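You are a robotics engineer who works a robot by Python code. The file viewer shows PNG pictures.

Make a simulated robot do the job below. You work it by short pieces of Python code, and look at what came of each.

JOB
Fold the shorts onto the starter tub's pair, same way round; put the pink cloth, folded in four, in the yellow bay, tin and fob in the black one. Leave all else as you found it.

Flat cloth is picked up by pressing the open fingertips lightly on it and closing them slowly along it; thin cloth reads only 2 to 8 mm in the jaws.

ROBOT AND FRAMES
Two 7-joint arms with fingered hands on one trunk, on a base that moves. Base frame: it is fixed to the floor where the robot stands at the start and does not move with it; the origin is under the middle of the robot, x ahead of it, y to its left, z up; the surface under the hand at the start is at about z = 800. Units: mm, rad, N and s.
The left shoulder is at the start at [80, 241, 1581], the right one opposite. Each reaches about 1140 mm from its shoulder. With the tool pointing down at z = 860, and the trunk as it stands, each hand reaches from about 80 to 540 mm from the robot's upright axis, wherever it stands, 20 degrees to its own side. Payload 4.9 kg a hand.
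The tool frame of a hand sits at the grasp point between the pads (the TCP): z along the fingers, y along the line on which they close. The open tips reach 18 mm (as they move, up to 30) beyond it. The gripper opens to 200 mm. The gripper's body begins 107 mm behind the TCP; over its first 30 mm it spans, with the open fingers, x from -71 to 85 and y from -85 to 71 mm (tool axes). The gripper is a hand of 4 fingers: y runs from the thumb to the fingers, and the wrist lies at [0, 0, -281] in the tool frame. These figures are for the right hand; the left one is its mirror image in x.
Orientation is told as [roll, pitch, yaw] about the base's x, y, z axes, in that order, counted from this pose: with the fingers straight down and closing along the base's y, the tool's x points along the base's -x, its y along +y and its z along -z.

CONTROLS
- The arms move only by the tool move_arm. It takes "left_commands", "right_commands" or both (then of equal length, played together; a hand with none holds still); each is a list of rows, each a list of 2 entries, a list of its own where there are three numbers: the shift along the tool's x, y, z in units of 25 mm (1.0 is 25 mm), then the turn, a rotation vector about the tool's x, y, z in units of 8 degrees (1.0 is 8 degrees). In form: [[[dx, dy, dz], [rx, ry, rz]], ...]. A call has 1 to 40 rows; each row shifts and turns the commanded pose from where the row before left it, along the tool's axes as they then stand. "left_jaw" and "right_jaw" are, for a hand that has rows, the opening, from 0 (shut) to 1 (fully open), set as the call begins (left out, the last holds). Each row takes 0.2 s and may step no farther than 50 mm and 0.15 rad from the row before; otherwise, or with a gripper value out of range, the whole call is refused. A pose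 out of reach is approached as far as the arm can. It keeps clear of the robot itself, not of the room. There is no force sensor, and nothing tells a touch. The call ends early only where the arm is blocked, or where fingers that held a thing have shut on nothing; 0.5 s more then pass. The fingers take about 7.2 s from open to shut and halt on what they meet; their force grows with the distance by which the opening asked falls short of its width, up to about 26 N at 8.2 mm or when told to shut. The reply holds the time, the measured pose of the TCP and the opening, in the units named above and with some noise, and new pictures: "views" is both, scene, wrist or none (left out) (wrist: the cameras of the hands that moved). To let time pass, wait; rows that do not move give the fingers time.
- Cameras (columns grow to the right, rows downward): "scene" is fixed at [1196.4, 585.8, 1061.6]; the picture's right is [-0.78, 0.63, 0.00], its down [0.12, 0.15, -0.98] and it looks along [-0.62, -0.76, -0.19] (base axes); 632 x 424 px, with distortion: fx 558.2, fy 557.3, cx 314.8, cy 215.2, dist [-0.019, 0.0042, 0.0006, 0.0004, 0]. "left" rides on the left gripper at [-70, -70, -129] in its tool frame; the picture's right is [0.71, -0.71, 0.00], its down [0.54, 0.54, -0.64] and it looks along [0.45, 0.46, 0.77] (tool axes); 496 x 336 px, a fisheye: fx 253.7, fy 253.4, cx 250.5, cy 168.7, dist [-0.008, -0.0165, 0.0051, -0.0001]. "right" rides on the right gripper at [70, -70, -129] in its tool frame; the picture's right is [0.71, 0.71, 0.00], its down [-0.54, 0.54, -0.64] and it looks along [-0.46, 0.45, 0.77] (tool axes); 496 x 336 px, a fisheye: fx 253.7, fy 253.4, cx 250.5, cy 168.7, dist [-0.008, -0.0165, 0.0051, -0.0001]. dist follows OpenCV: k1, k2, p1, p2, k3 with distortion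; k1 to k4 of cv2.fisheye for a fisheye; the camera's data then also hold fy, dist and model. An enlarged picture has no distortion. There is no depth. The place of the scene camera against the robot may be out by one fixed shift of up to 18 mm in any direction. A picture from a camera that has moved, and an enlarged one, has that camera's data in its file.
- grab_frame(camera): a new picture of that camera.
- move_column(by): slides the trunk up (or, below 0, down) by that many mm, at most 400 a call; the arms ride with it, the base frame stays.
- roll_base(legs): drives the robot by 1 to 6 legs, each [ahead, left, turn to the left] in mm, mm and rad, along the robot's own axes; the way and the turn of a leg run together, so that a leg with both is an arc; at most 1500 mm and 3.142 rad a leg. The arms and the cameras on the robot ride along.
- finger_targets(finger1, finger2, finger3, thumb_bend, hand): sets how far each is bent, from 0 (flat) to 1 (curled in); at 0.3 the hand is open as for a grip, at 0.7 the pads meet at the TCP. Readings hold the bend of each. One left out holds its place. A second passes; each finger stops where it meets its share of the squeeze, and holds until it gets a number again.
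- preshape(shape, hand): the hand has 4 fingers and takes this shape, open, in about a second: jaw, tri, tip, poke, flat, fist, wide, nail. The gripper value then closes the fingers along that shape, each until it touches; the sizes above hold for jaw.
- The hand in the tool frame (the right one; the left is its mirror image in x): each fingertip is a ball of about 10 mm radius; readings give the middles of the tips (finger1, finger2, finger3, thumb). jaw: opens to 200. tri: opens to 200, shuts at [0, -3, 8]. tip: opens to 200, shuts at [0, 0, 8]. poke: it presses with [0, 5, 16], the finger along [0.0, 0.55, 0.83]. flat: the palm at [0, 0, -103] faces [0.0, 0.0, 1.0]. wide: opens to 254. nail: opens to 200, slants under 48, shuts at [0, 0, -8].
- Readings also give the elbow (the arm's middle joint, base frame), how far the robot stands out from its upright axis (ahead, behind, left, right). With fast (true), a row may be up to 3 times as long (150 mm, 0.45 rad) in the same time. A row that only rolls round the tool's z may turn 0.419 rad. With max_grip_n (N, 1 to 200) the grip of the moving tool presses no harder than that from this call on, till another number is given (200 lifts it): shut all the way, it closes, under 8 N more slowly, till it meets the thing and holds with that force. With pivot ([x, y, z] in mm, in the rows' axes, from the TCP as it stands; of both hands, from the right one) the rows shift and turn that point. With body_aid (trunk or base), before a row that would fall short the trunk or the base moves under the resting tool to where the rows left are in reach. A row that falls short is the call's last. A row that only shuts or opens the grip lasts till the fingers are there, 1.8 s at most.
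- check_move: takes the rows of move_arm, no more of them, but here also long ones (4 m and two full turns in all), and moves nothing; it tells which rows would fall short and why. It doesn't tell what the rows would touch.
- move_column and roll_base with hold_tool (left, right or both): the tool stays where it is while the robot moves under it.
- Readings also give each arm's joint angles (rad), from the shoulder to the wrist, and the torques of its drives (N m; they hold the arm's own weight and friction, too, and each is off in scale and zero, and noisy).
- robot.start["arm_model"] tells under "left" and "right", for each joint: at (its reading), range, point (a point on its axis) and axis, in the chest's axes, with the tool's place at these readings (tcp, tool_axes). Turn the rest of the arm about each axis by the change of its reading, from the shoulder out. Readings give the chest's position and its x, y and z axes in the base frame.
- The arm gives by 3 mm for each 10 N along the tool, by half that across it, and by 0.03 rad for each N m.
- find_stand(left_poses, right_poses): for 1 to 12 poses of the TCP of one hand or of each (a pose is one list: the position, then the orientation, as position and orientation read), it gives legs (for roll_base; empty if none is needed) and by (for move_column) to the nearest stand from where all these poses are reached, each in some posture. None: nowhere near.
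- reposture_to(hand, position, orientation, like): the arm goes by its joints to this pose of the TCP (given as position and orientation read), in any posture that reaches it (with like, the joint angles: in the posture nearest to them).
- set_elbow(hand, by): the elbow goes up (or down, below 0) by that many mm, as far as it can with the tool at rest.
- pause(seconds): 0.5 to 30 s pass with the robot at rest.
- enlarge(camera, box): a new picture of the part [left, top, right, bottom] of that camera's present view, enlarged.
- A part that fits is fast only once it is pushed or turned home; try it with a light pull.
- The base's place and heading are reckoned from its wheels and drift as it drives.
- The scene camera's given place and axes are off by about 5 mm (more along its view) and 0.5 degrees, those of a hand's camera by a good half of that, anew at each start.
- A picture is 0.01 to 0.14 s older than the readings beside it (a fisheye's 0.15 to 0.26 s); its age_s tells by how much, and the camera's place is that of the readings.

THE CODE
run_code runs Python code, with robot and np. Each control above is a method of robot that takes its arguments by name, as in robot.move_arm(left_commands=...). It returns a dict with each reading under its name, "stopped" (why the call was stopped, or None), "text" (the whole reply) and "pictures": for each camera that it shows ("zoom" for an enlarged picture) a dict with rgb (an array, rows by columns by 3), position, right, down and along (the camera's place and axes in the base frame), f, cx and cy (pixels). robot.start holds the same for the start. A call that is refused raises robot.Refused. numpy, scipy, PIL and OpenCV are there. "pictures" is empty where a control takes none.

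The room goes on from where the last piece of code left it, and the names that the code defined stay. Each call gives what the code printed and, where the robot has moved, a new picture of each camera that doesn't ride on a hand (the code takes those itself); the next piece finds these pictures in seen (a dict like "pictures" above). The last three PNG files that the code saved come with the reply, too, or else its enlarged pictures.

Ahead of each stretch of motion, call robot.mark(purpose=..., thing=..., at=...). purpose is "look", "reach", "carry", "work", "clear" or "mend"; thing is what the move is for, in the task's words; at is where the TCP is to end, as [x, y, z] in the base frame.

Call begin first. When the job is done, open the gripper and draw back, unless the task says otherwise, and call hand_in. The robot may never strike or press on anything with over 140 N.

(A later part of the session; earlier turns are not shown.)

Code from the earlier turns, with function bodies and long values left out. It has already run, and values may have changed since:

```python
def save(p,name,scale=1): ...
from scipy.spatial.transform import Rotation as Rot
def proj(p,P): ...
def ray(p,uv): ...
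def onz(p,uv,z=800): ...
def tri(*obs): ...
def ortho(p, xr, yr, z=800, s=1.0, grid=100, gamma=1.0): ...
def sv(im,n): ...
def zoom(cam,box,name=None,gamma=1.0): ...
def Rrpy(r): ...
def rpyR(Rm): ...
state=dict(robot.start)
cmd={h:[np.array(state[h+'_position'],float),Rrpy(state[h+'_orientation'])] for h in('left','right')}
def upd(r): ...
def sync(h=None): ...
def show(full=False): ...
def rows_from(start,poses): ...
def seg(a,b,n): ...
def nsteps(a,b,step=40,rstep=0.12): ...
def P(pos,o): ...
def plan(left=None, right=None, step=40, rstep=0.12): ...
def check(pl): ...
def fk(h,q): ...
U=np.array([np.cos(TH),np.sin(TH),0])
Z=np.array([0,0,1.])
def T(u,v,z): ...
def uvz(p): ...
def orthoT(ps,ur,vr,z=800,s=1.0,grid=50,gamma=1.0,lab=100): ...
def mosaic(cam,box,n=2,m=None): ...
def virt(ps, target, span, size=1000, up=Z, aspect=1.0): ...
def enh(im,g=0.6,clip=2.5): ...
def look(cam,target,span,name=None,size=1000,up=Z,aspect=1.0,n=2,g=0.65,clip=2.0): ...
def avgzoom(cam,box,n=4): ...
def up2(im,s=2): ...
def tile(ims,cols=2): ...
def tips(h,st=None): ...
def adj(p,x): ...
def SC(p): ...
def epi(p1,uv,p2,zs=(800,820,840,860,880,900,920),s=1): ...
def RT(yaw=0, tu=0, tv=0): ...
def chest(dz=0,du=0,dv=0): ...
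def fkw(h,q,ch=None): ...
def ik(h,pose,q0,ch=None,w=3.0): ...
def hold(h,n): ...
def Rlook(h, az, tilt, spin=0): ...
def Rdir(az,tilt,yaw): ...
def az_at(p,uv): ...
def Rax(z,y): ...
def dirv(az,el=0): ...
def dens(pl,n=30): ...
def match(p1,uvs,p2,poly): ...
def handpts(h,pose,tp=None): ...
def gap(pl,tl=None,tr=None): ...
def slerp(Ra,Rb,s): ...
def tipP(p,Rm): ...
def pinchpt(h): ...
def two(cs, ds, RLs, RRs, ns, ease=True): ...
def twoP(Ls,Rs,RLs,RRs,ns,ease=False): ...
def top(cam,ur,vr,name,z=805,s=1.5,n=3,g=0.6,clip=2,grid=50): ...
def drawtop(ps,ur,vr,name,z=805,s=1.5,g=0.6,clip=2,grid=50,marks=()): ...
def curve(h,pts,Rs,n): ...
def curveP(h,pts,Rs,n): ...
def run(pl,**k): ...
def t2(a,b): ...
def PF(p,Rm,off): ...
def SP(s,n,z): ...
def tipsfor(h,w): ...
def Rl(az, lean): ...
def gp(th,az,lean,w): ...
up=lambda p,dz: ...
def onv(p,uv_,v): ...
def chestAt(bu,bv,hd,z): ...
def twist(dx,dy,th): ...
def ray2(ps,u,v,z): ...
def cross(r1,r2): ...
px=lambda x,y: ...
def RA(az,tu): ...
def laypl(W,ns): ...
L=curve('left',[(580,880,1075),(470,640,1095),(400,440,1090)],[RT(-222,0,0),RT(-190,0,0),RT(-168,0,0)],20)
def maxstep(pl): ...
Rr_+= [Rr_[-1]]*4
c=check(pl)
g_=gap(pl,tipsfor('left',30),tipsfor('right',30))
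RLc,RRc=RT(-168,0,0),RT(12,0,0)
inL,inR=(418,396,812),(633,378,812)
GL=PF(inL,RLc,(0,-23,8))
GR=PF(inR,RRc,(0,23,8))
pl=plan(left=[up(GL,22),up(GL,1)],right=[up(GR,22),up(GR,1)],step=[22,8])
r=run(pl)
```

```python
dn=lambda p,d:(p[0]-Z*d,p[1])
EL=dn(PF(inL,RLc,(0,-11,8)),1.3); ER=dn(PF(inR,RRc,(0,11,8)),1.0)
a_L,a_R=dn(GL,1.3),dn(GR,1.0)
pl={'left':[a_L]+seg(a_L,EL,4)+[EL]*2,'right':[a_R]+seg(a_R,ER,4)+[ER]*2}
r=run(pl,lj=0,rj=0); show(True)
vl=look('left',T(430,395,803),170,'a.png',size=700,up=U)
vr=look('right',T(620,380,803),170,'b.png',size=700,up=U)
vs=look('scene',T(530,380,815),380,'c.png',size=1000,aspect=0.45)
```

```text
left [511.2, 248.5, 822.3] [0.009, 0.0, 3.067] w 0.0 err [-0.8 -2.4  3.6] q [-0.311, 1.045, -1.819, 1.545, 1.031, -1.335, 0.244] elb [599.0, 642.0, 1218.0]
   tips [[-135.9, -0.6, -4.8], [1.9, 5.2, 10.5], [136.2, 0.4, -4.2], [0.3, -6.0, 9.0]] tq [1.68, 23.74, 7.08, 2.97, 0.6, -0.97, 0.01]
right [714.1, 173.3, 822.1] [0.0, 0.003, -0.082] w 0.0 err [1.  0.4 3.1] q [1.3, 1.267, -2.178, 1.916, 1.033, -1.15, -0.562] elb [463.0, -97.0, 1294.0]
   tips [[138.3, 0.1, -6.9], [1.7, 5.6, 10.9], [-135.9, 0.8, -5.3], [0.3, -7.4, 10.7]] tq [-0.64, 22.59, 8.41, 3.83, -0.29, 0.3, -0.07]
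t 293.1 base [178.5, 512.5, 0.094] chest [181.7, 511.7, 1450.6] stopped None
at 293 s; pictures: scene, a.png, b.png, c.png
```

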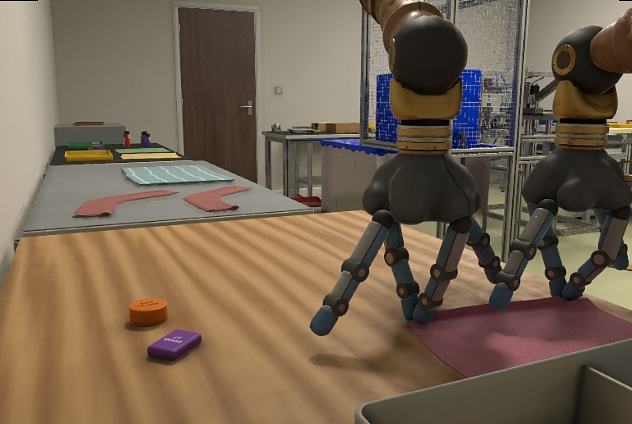

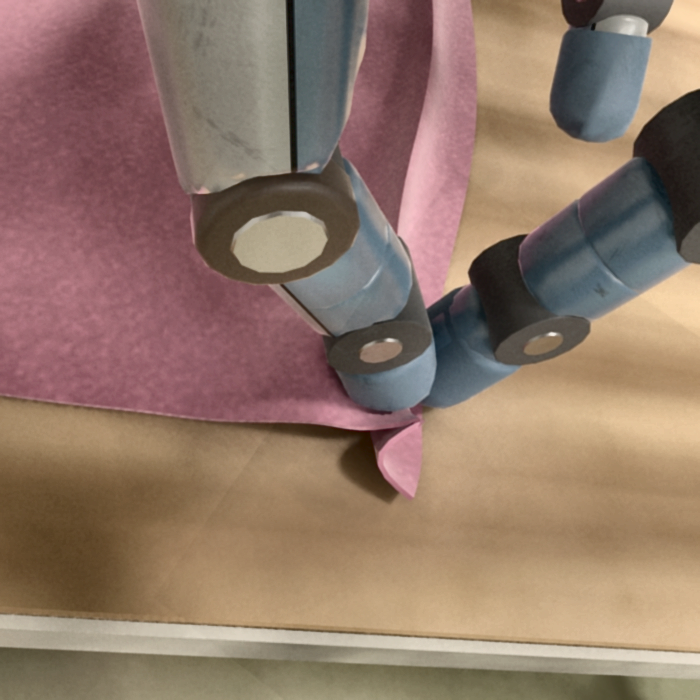

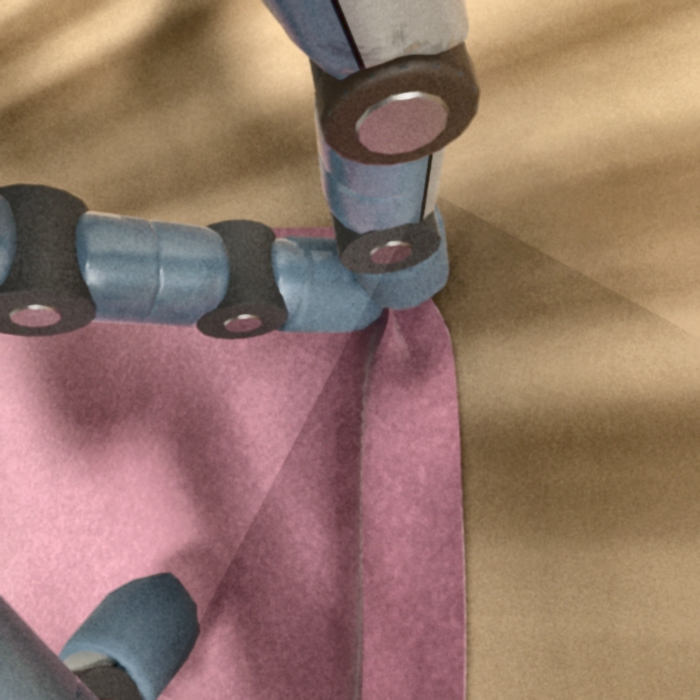

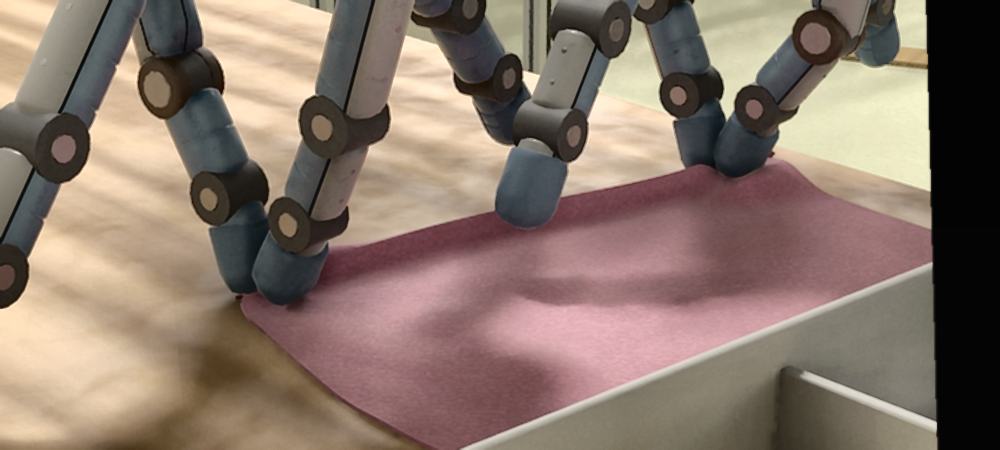

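```python
pL,pR=uvz(pinchpt('left')),uvz(pinchpt('right')); print(np.round(pL),np.round(pR))
def both(offs,ns,RL=RLc,RR=RRc):
    Ls=[(pL[0]+a,pL[1]+b,z) for a,b,z in offs]; Rs=[(pR[0]+a,pR[1]+b,z) for a,b,z in offs]
    return {'left':curveP('left',Ls,[RL]*len(Ls),ns),'right':curveP('right',Rs,[RR]*len(Rs),ns)}
pl=both([(2,-18,832),(8,-70,850),(14,-125,862),(16,-128,884),(19,-85,902)],18)
print(check(pl)[:20],maxstep(pl),[tuple(np.round(uvz(p[0])-[0,0,8]).astype(int).tolist()) for p in pl['left']])
robot.mark(purpose='work',thing='pink cloth',at=list(pl['left'][-1][0]))
r=run(pl); show(True)
psL=top('left',(340,740),(230,630),'a.png',z=803,s=2.2); psR=top('right',(340,740),(230,630),'b.png',z=803,s=2.2)
vs=look('scene',T(550,370,845),420,'c.png',size=1000,aspect=0.5)
```

```text
[420. 385. 809.] [635. 367. 809.]
every row is in reac (np.float64(18.0), 0) [(421, 382, 817), (421, 378, 823), (422, 372, 828), (423, 363, 834), (424, 351, 840), (426, 336, 845), (428, 319, 849), (430, 301, 853), (432, 284, 856), (433, 269, 859), (434, 258, 863), (435, 252, 869), (436, 251, 875), (436, 255, 882), (437, 262, 888), (437, 273, 893), (438, 286, 898), (439, 300, 902)]
left [506.2, 164.3, 910.0] [0.003, -0.002, 3.067] w 0.0 err [0.  0.3 0. ] q [-0.494, 1.152, -1.662, 1.445, 1.157, -1.431, 0.244] elb [593.0, 567.0, 1264.0]
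   tips [[-132.0, 0.1, -3.7], [1.4, 9.0, 9.0], [131.0, 0.8, -2.4], [0.1, -7.1, 7.3]] tq [0.15, 31.85, 12.19, 3.63, 0.46, 0.13, 0.01]
right [707.9, 86.2, 909.3] [-0.003, 0.005, -0.082] w 0.0 err [ 0.5  0.2 -0.7] q [1.442, 1.461, -2.115, 2.009, 1.21, -1.143, -0.714] elb [414.0, -140.0, 1379.0]
   tips [[130.0, -0.1, -1.1], [0.9, 8.2, 8.5], [-133.0, 0.1, -2.9], [0.9, -8.3, 8.0]] tq [0.25, 24.72, 10.69, 4.25, 0.15, 0.0, -0.12]
t 297.2 base [178.5, 512.6, 0.094] chest [183.5, 510.8, 1449.9] stopped None
at 297 s; pictures: scene, a.png, b.png, c.png
```

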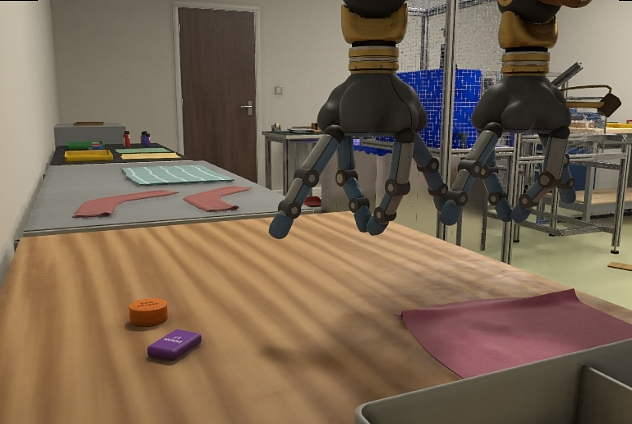

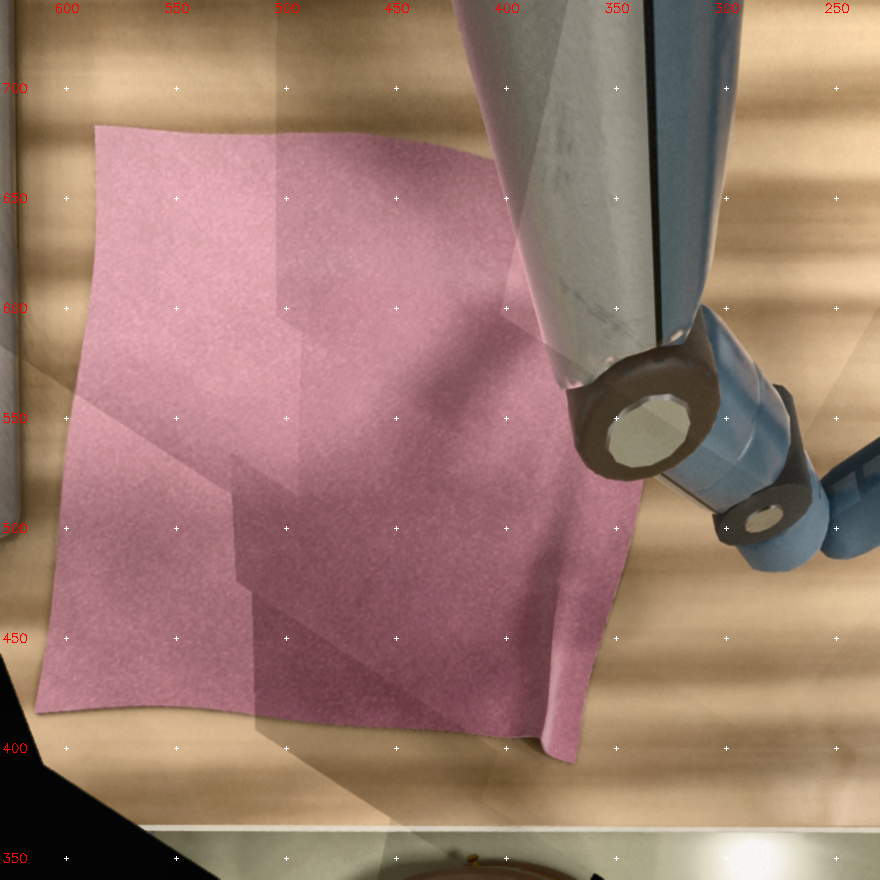

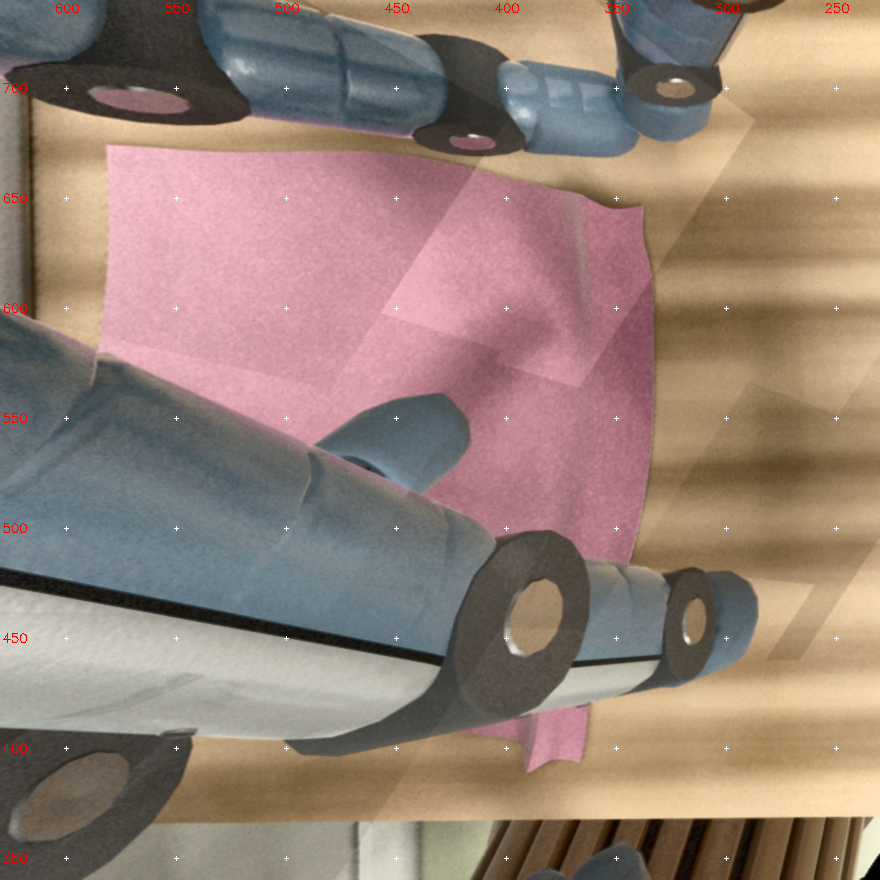

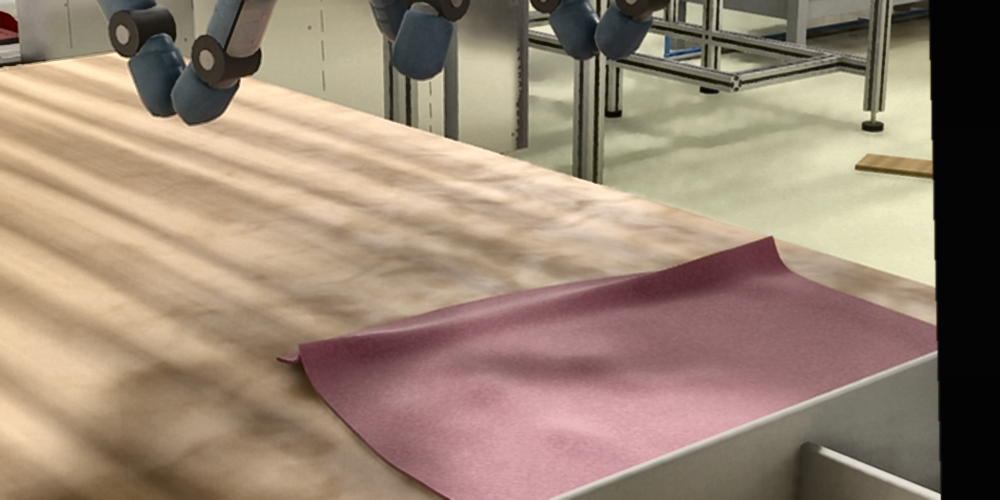

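```python
RLc,RRc=RT(-166,0,0),RT(8,0,0)
inL,inR=(432,436,812),(629,411,812)
GL=PF(inL,RLc,(0,-39,8)); GR=PF(inR,RRc,(0,39,8))
for h,G in(('left',GL),('right',GR)): print(h,[np.round(uvz(G[0]+G[1]@t)) for t in tipsfor(h,58)])
EL=PF(inL,RLc,(0,-11,8)); ER=PF(inR,RRc,(0,11,8))
print([gap({'left':[PF(inL,RLc,(0,-w/2-10,8))],'right':[PF(inR,RRc,(0,w/2+10,8))]},tipsfor('left',w),tipsfor('right',w))[0] for w in (58,21,2)])
pl=plan(left=[up(GL,20),up(GL,0)],right=[up(GR,20),up(GR,0)],step=[17,8]); print(check(pl)[:20],gap(pl,tipsfor('left',58),tipsfor('right',58)))
```

```text
left [array([300., 363., 833.]), array([451., 360., 812.]), array([583., 434., 833.]), array([432., 436., 812.])]
right [array([490., 352., 833.]), array([629., 411., 812.]), array([779., 393., 833.]), array([640., 334., 812.])]
[11, 16, 33]
every row is in reac [32, 30, 26, 23, 20, 17, 14, 11, 11, 11, 11]
at 297 s; pictures: scene
```

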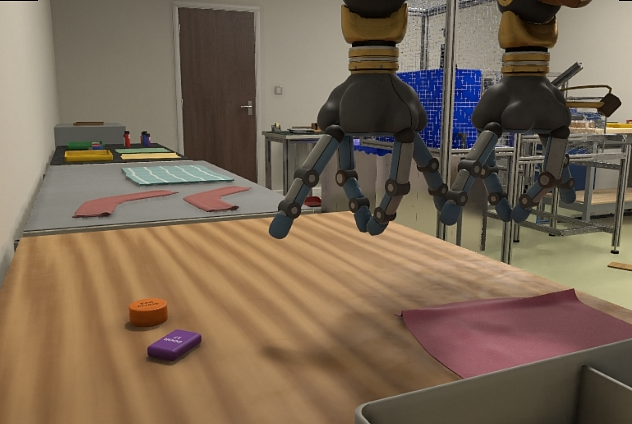

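```python
robot.mark(purpose='mend',thing='pink cloth',at=list(GL[0]))
r=run(pl,lj=0.29,rj=0.29); show(True)
vs=look('scene',T(530,400,815),380,'c.png',size=1000,aspect=0.45)
vl=look('left',T(440,400,803),190,'a.png',size=700,up=U)
vr=look('right',T(620,380,803),190,'b.png',size=700,up=U)
```

```text
left [535.6, 257.6, 820.1] [0.004, -0.004, 3.101] w 58.2 err [-0.3  0.3  0.1] q [-0.279, 1.047, -1.815, 1.527, 1.042, -1.332, 0.227] elb [603.0, 654.0, 1218.0]
   tips [[-146.0, 0.6, -13.0], [0.5, 38.6, 7.4], [145.3, -0.1, -13.4], [0.8, -38.1, 7.6]] tq [0.7, 26.78, 9.86, 4.28, 0.57, 0.05, 0.1]
right [714.2, 178.3, 819.9] [0.002, 0.0, -0.148] w 58.2 err [ 0.4  0.2 -0.1] q [1.3, 1.26, -2.18, 1.922, 1.021, -1.152, -0.483] elb [463.0, -95.0, 1291.0]
   tips [[146.2, -0.1, -12.8], [-0.2, 38.1, 7.7], [-145.3, -0.1, -13.2], [-0.5, -39.1, 8.0]] tq [-0.53, 24.06, 9.3, 6.78, -0.16, -0.13, 0.09]
t 299.8 base [178.5, 512.5, 0.094] chest [183.3, 511.5, 1450.1] stopped None
at 300 s; pictures: scene, c.png, a.png, b.png
```

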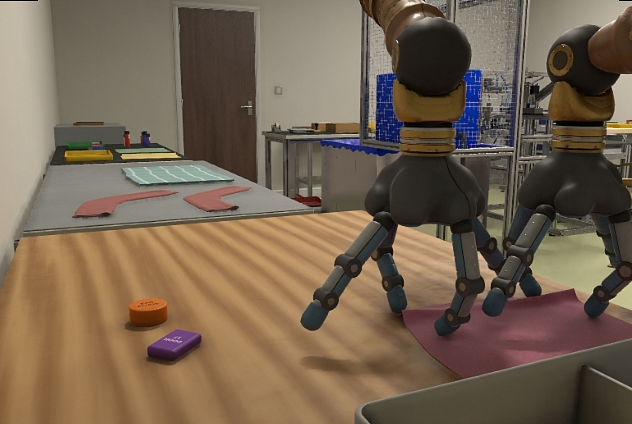

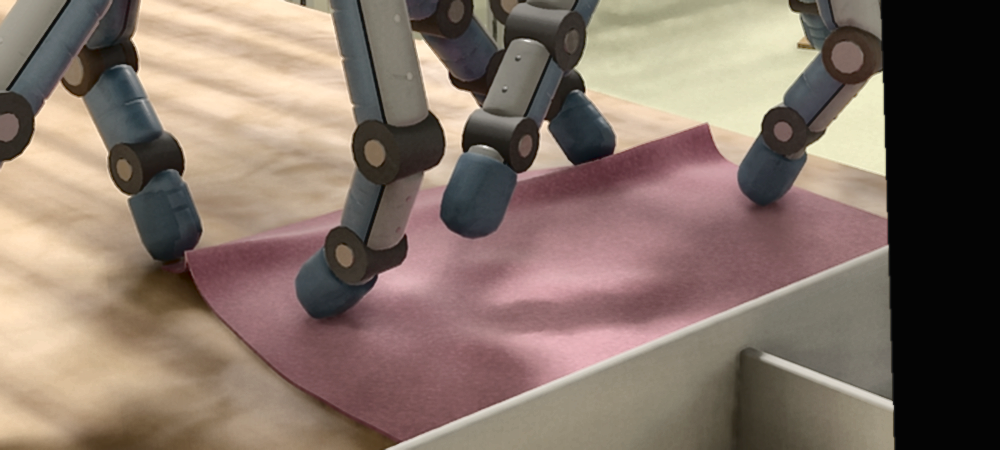

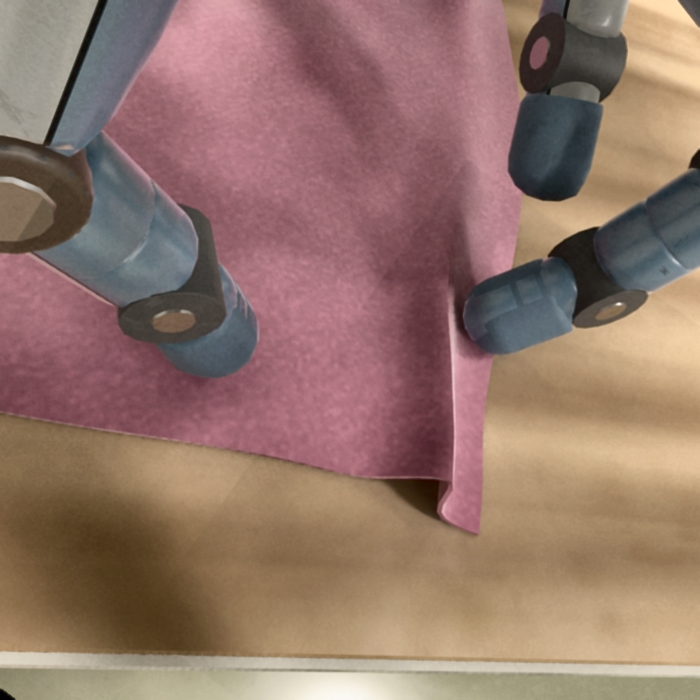

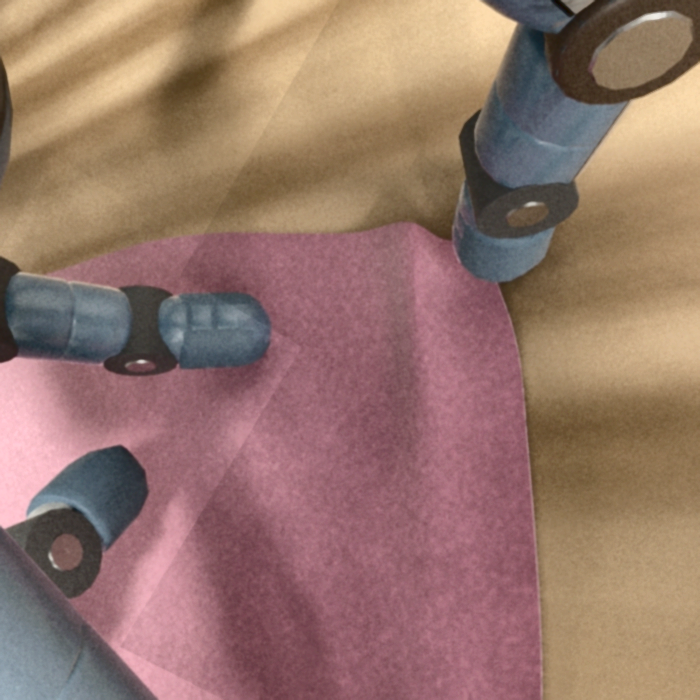

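```python
a_L,a_R=dn(GL,0.6),dn(GR,0.6)
pl={'left':[a_L]+seg(a_L,EL,10)+[EL]*2,'right':[a_R]+seg(a_R,ER,10)+[ER]*2}
r=run(pl,lj=0,rj=0); show(True)
vs=look('scene',T(530,420,815),380,'c.png',size=1000,aspect=0.45)
vl=look('left',T(440,425,812),170,'a.png',size=700,up=U)
vr=look('right',T(620,400,812),170,'b.png',size=700,up=U)
```

```text
left [537.0, 284.4, 821.0] [0.005, -0.002, 3.1] w 0.0 err [-0.1 -0.9  1. ] q [-0.211, 1.052, -1.855, 1.597, 1.026, -1.332, 0.239] elb [610.0, 680.0, 1219.0]
   tips [[-115.5, 0.1, 5.9], [1.4, 9.5, 7.2], [115.3, 0.2, 7.0], [-0.1, -9.2, 8.8]] tq [-0.07, 24.16, 8.88, 4.43, 0.99, -0.33, 0.09]
right [718.1, 205.3, 821.4] [0.0, 0.0, -0.148] w 0.0 err [ 0.3 -0.5  1.4] q [1.248, 1.246, -2.171, 1.925, 1.012, -1.171, -0.429] elb [482.0, -83.0, 1286.0]
   tips [[115.1, 0.3, 5.9], [-0.2, 14.5, 10.1], [-115.2, 0.2, 6.8], [-0.1, -4.4, 10.1]] tq [-1.02, 22.6, 8.8, 6.86, -0.23, 0.71, -0.01]
t 304.9 base [178.5, 512.5, 0.094] chest [182.8, 511.6, 1451.1] stopped None
at 305 s; pictures: scene, c.png, a.png, b.png
```

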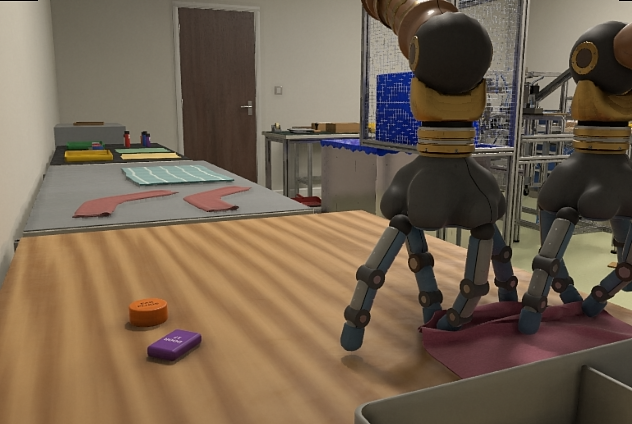

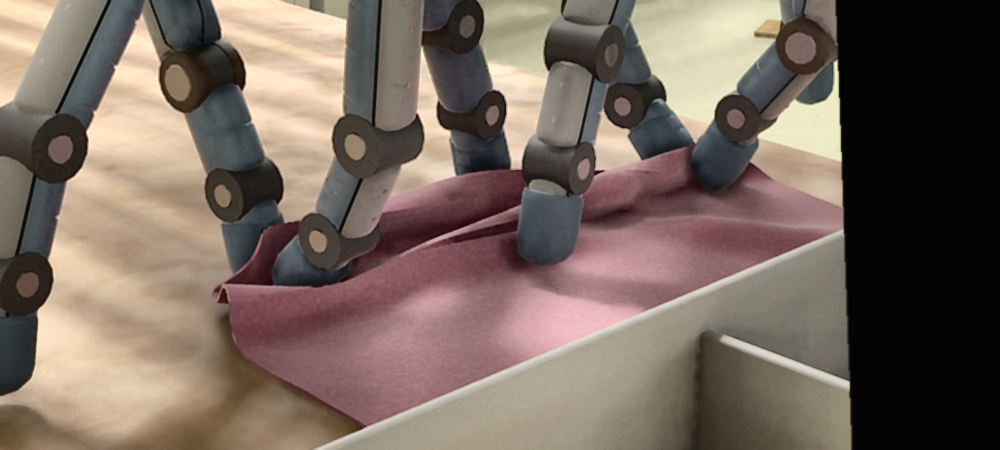

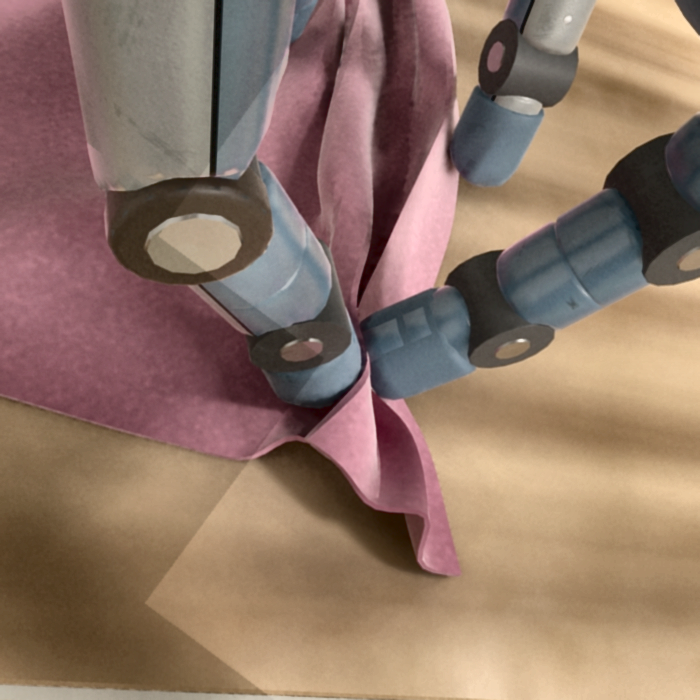

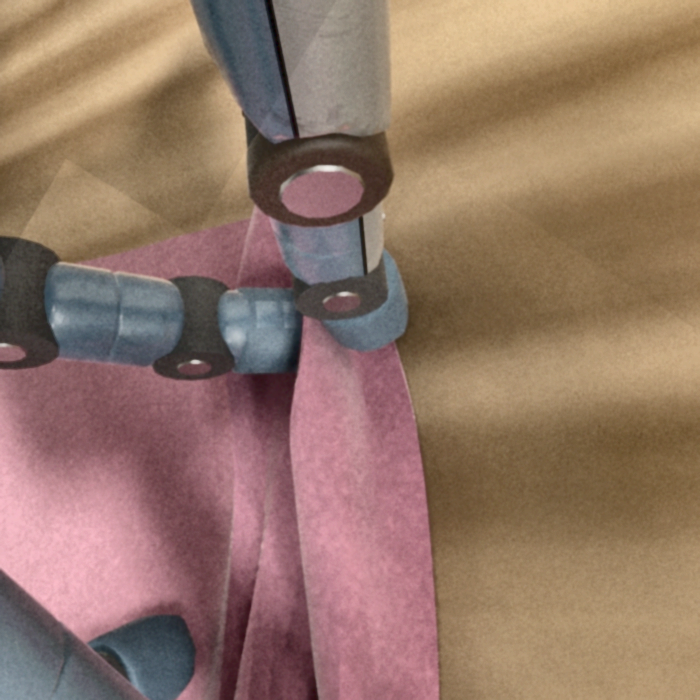

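```python
pL,pR=uvz(pinchpt('left')),uvz(pinchpt('right')); print(np.round(pL),np.round(pR))
def both(offs,ns,RL=None,RR=None):
    Ls=[(pL[0]+a,pL[1]+b,z) for a,b,z in offs]; Rs=[(pR[0]+a,pR[1]+b,z) for a,b,z in offs]
    return {'left':curveP('left',Ls,RL or [RLc]*len(Ls),ns),'right':curveP('right',Rs,RR or [RRc]*len(Rs),ns)}
pl=both([(0,-6,828),(1,-35,845)],6)
robot.mark(purpose='work',thing='pink cloth',at=list(pl['left'][-1][0]))
r=run(pl); show(True)
vs=look('scene',T(530,400,830),380,'c.png',size=1000,aspect=0.45)
vl=look('left',T(440,400,830),200,'a.png',size=700,up=U)
vr=look('right',T(620,380,830),200,'b.png',size=700,up=U)
```

```text
[435. 425. 810.] [630. 400. 810.]
left [528.1, 251.2, 852.7] [0.002, -0.004, 3.101] w 0.0 err [-0.1 -0.2 -0.3] q [-0.286, 1.073, -1.784, 1.58, 1.061, -1.384, 0.258] elb [609.0, 650.0, 1230.0]
   tips [[-115.5, 0.1, 5.9], [1.4, 9.5, 7.2], [115.3, 0.2, 7.0], [-0.1, -9.2, 8.8]] tq [0.86, 26.94, 11.15, 4.72, 0.35, 0.41, -0.11]
right [709.3, 172.0, 852.6] [0.0, 0.0, -0.148] w 0.0 err [ 0.4  0.1 -0.4] q [1.323, 1.311, -2.157, 1.988, 1.054, -1.175, -0.475] elb [457.0, -107.0, 1314.0]
   tips [[115.1, 0.3, 5.9], [-0.2, 14.5, 10.1], [-115.2, 0.2, 6.8], [-0.1, -4.4, 10.1]] tq [-0.59, 24.29, 10.04, 5.77, -0.08, -0.18, 0.05]
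t 306.7 base [178.5, 512.5, 0.094] chest [183.4, 511.1, 1451.0] stopped None
at 309 s; pictures: scene, c.png, a.png, b.png
```

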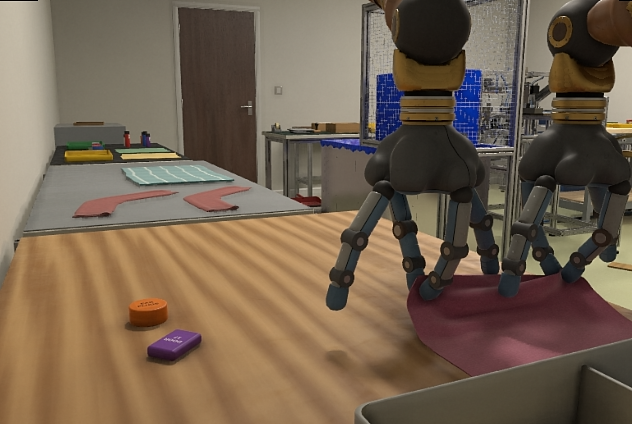

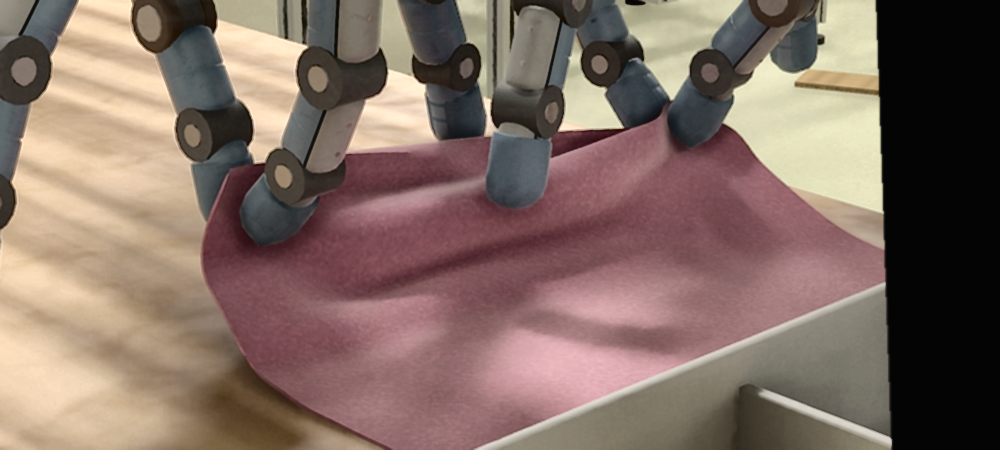

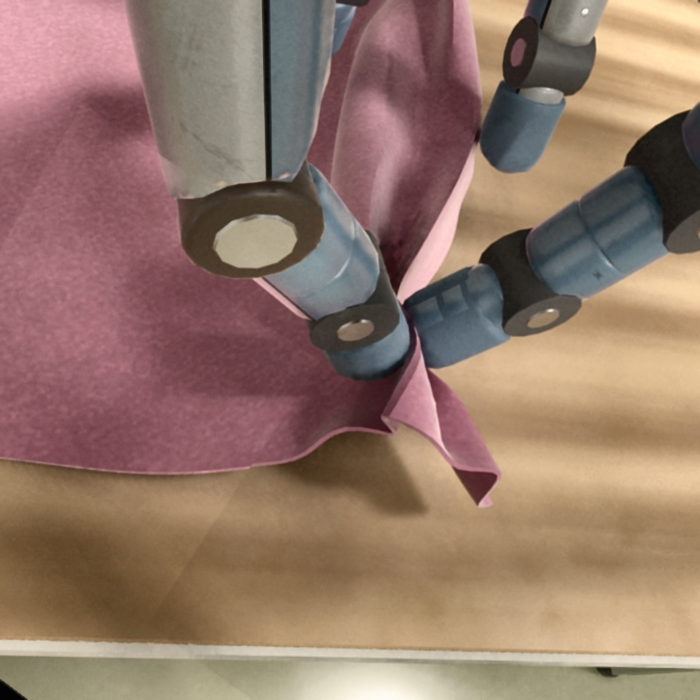

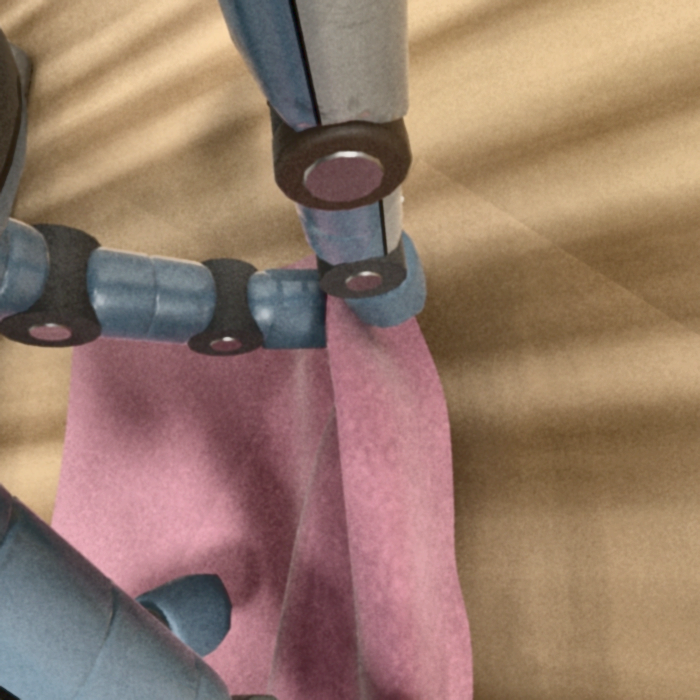

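```python
pL,pR=uvz(pinchpt('left')),uvz(pinchpt('right')); d0=pR-pL; print(np.round(pL),np.round(d0),np.linalg.norm(d0))
def pair(Ls,angs,n,dist=199,lean=None):
    # left pinch points, azimuth of the line to the right pinch
    lean=lean or [0]*len(Ls)
    Rs=[(l[0]+dist*np.cos(np.radians(a)),l[1]+dist*np.sin(np.radians(a)),l[2]) for l,a in zip(Ls,angs)]
    return {'left':curveP('left',Ls,[RT(-166+a+7.3,0,t) for a,t in zip(angs,lean)],n),'right':curveP('right',Rs,[RT(8+a+7.3,0,t) for a,t in zip(angs,lean)],n)}
pl=pair([(444,335,900),(454,288,975),(460,268,1035)],[-5.5,-3,-1.3],12)
print(check(pl)[:20],maxstep(pl),gap(pl))
robot.mark(purpose='work',thing='pink cloth',at=list(pl['left'][-1][0]))
r=run(pl); show()
vs=look('scene',T(560,270,920),420,'c.png',size=900,aspect=0.8)
vl=look('left',T(520,270,920),330,'a.png',size=800)
vr=look('right',T(560,270,920),330,'b.png',size=800)
```

```text
[436. 390. 843.] [196. -25.   0.] 197.41499436466322
every row is in reac (np.float64(23.2), 0.011) [34, 35, 35, 35, 35, 35, 35, 35, 34, 34, 34, 35]
left [517.2, 127.6, 1042.7] [-0.002, -0.005, -3.084] w 0.0 err [ 0.2  0.4 -0.3] q [-0.55, 1.295, -1.515, 1.443, 1.292, -1.587, 0.372] elb [604.0, 537.0, 1330.0]
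right [707.1, 66.9, 1042.9] [-0.005, 0.0, -0.049] w 0.0 err [ 0.6  0.2 -0.1] q [1.52, 1.644, -1.923, 2.14, 1.431, -1.237, -0.792] elb [385.0, -153.0, 1468.0]
t 315.3 base [178.5, 512.5, 0.094] chest [183.0, 509.7, 1449.9] stopped None
at 319 s; pictures: scene, c.png, a.png, b.png
```

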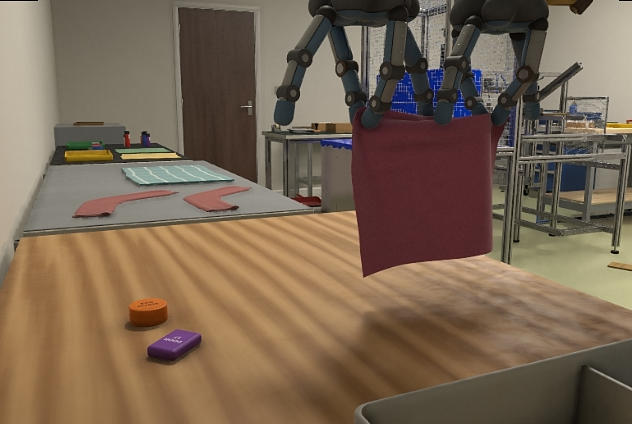

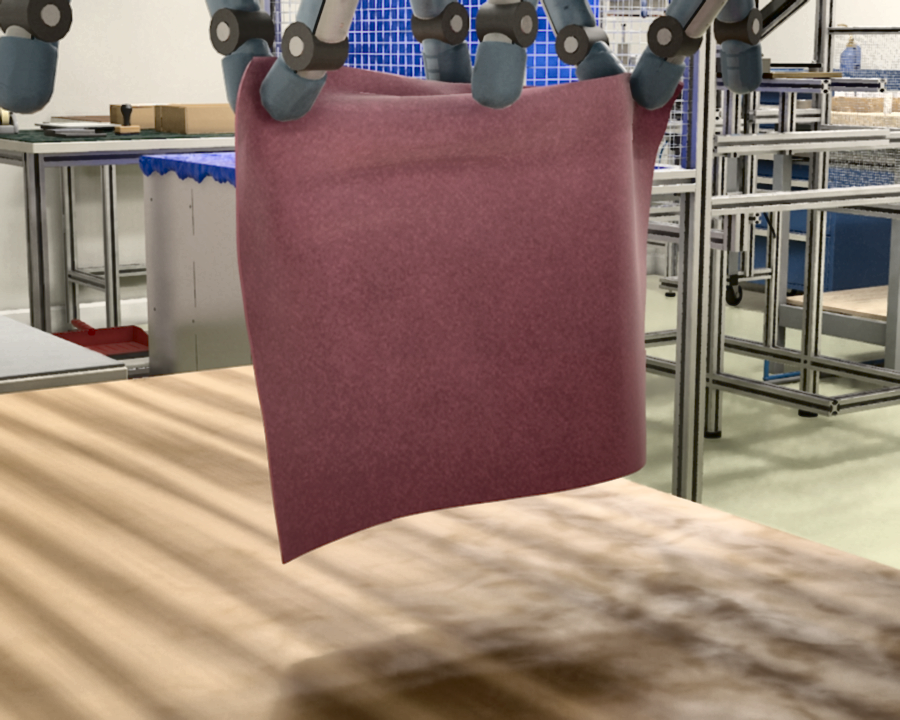

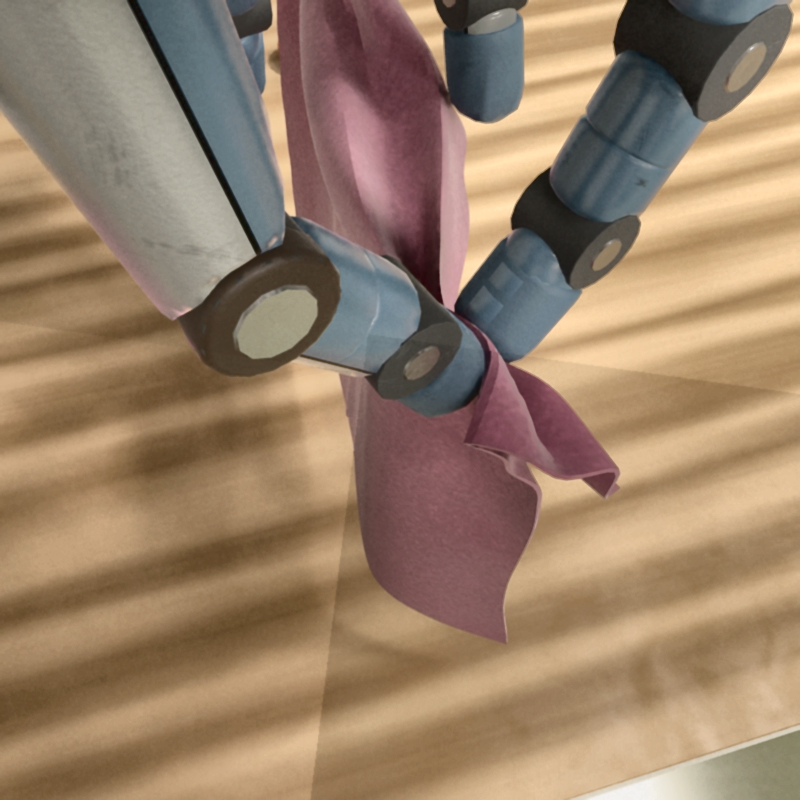

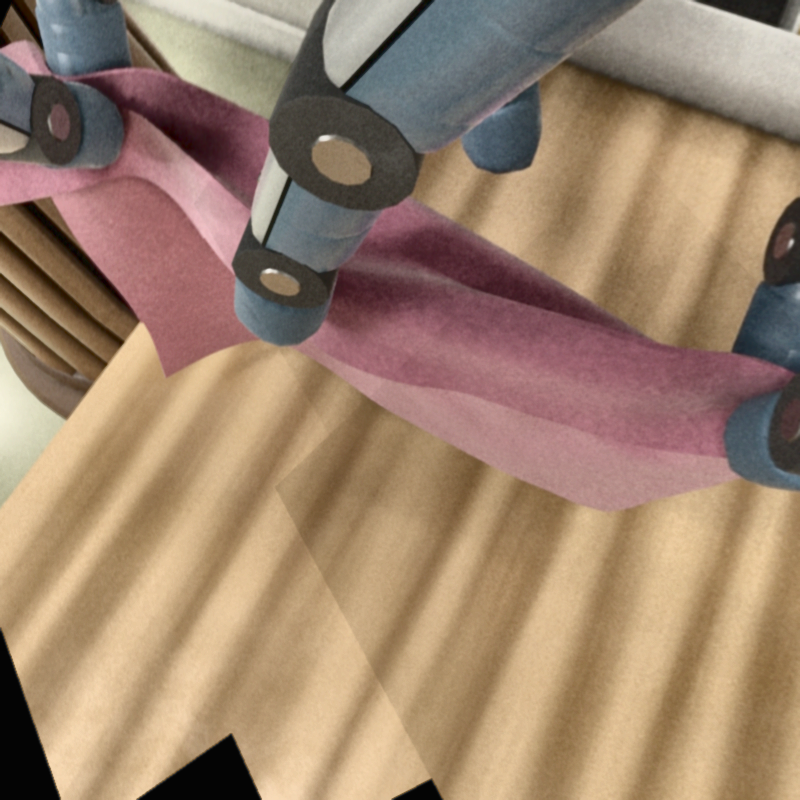

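```python
s=SC(vs)
print(onv(s,(283,562),272),onv(s,(450,505),272),onv(s,(643,468),272),onv(s,(290,90),273),onv(s,(655,80),278))
print(t2((vl,(506,642)),(vr,(167,376))))
pl=pair([(461,282,995),(462,345,950),(463,405,908),(464,432,888)],[-1.3]*4,13)
print(check(pl)[:20],maxstep(pl))
```

```text
[654. 272. 828.] [566. 272. 841.] [449. 272. 843.] [ 649.  273. 1033.] [ 454.  278. 1037.]
(array([430., 248., 850.]), array([1.1, 1.1]))
every row is in reac (np.float64(26.3), 0.0)
at 322 s; pictures: scene
```

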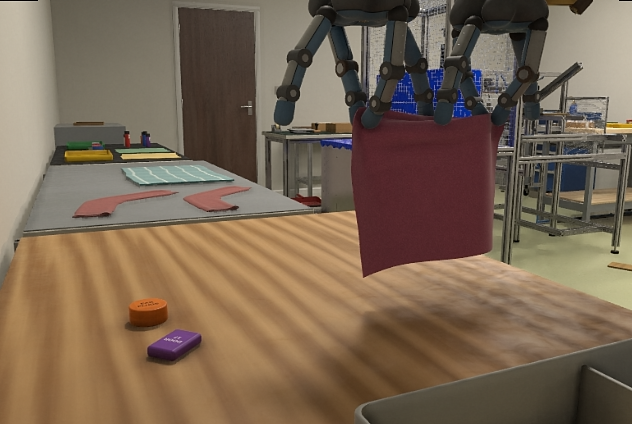

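```python
print(t2((s,(283,562)),(vr,(612,510))))
vr2=look('right',T(660,270,900),260,'b.png',size=800)
print(np.round(uvz(vr2['position'])))
```

```text
(array([668., 296., 837.]), array([1., 1.]))
[ 607.  180. 1173.]
at 325 s; pictures: b.png
```

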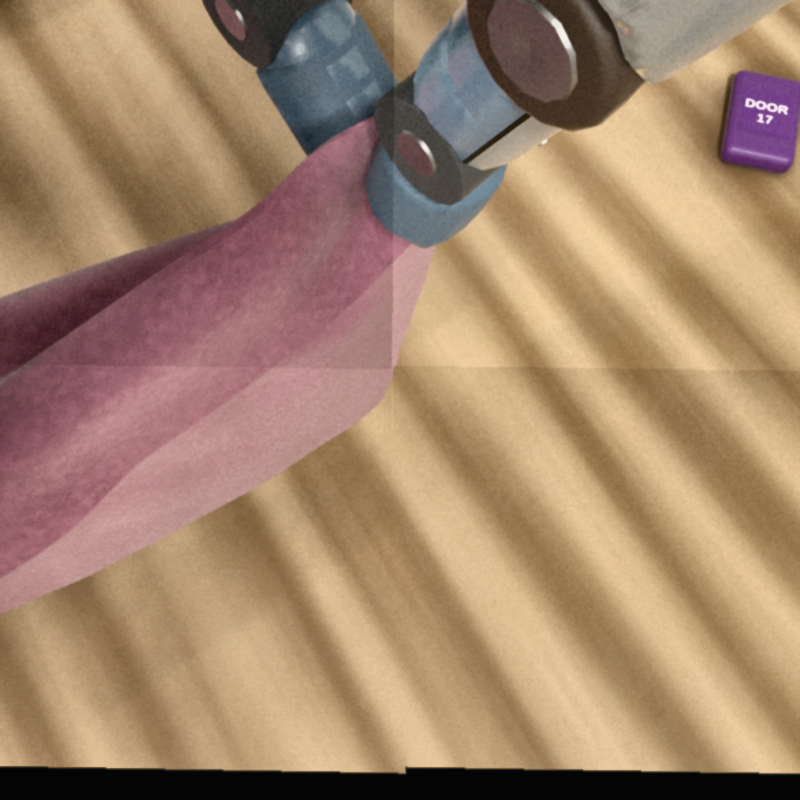

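```python
pl=pair([(461,280,1002),(461,325,976),(462,382,934),(463,432,893),(464,456,870)],[-1.3]*5,16)
print(check(pl)[:20],maxstep(pl))
robot.mark(purpose='work',thing='pink cloth',at=list(pl['left'][-1][0]))
r=run(pl); show()
vs=look('scene',T(560,400,840),420,'c.png',size=900,aspect=0.6)
psL=top('left',(380,740),(250,560),'a.png',z=803,s=2.4); psR=top('right',(380,740),(250,560),'b.png',z=803,s=2.4)
```

```text
every row is in reac (np.float64(23.0), 0.0)
left [573.5, 307.0, 877.6] [-0.002, -0.005, -3.084] w 0.0 err [-0.4  0.6 -0.4] q [-0.122, 1.107, -1.798, 1.688, 1.079, -1.421, 0.291] elb [629.0, 712.0, 1241.0]
right [764.1, 245.7, 877.8] [-0.005, 0.0, -0.049] w 0.0 err [ 0.7 -0.3 -0.2] q [1.112, 1.328, -2.07, 1.927, 1.136, -1.216, -0.466] elb [538.0, -62.0, 1323.0]
t 331.5 base [178.5, 512.5, 0.094] chest [184.0, 511.8, 1449.3] stopped None
at 335 s; pictures: scene, c.png, a.png, b.png
```

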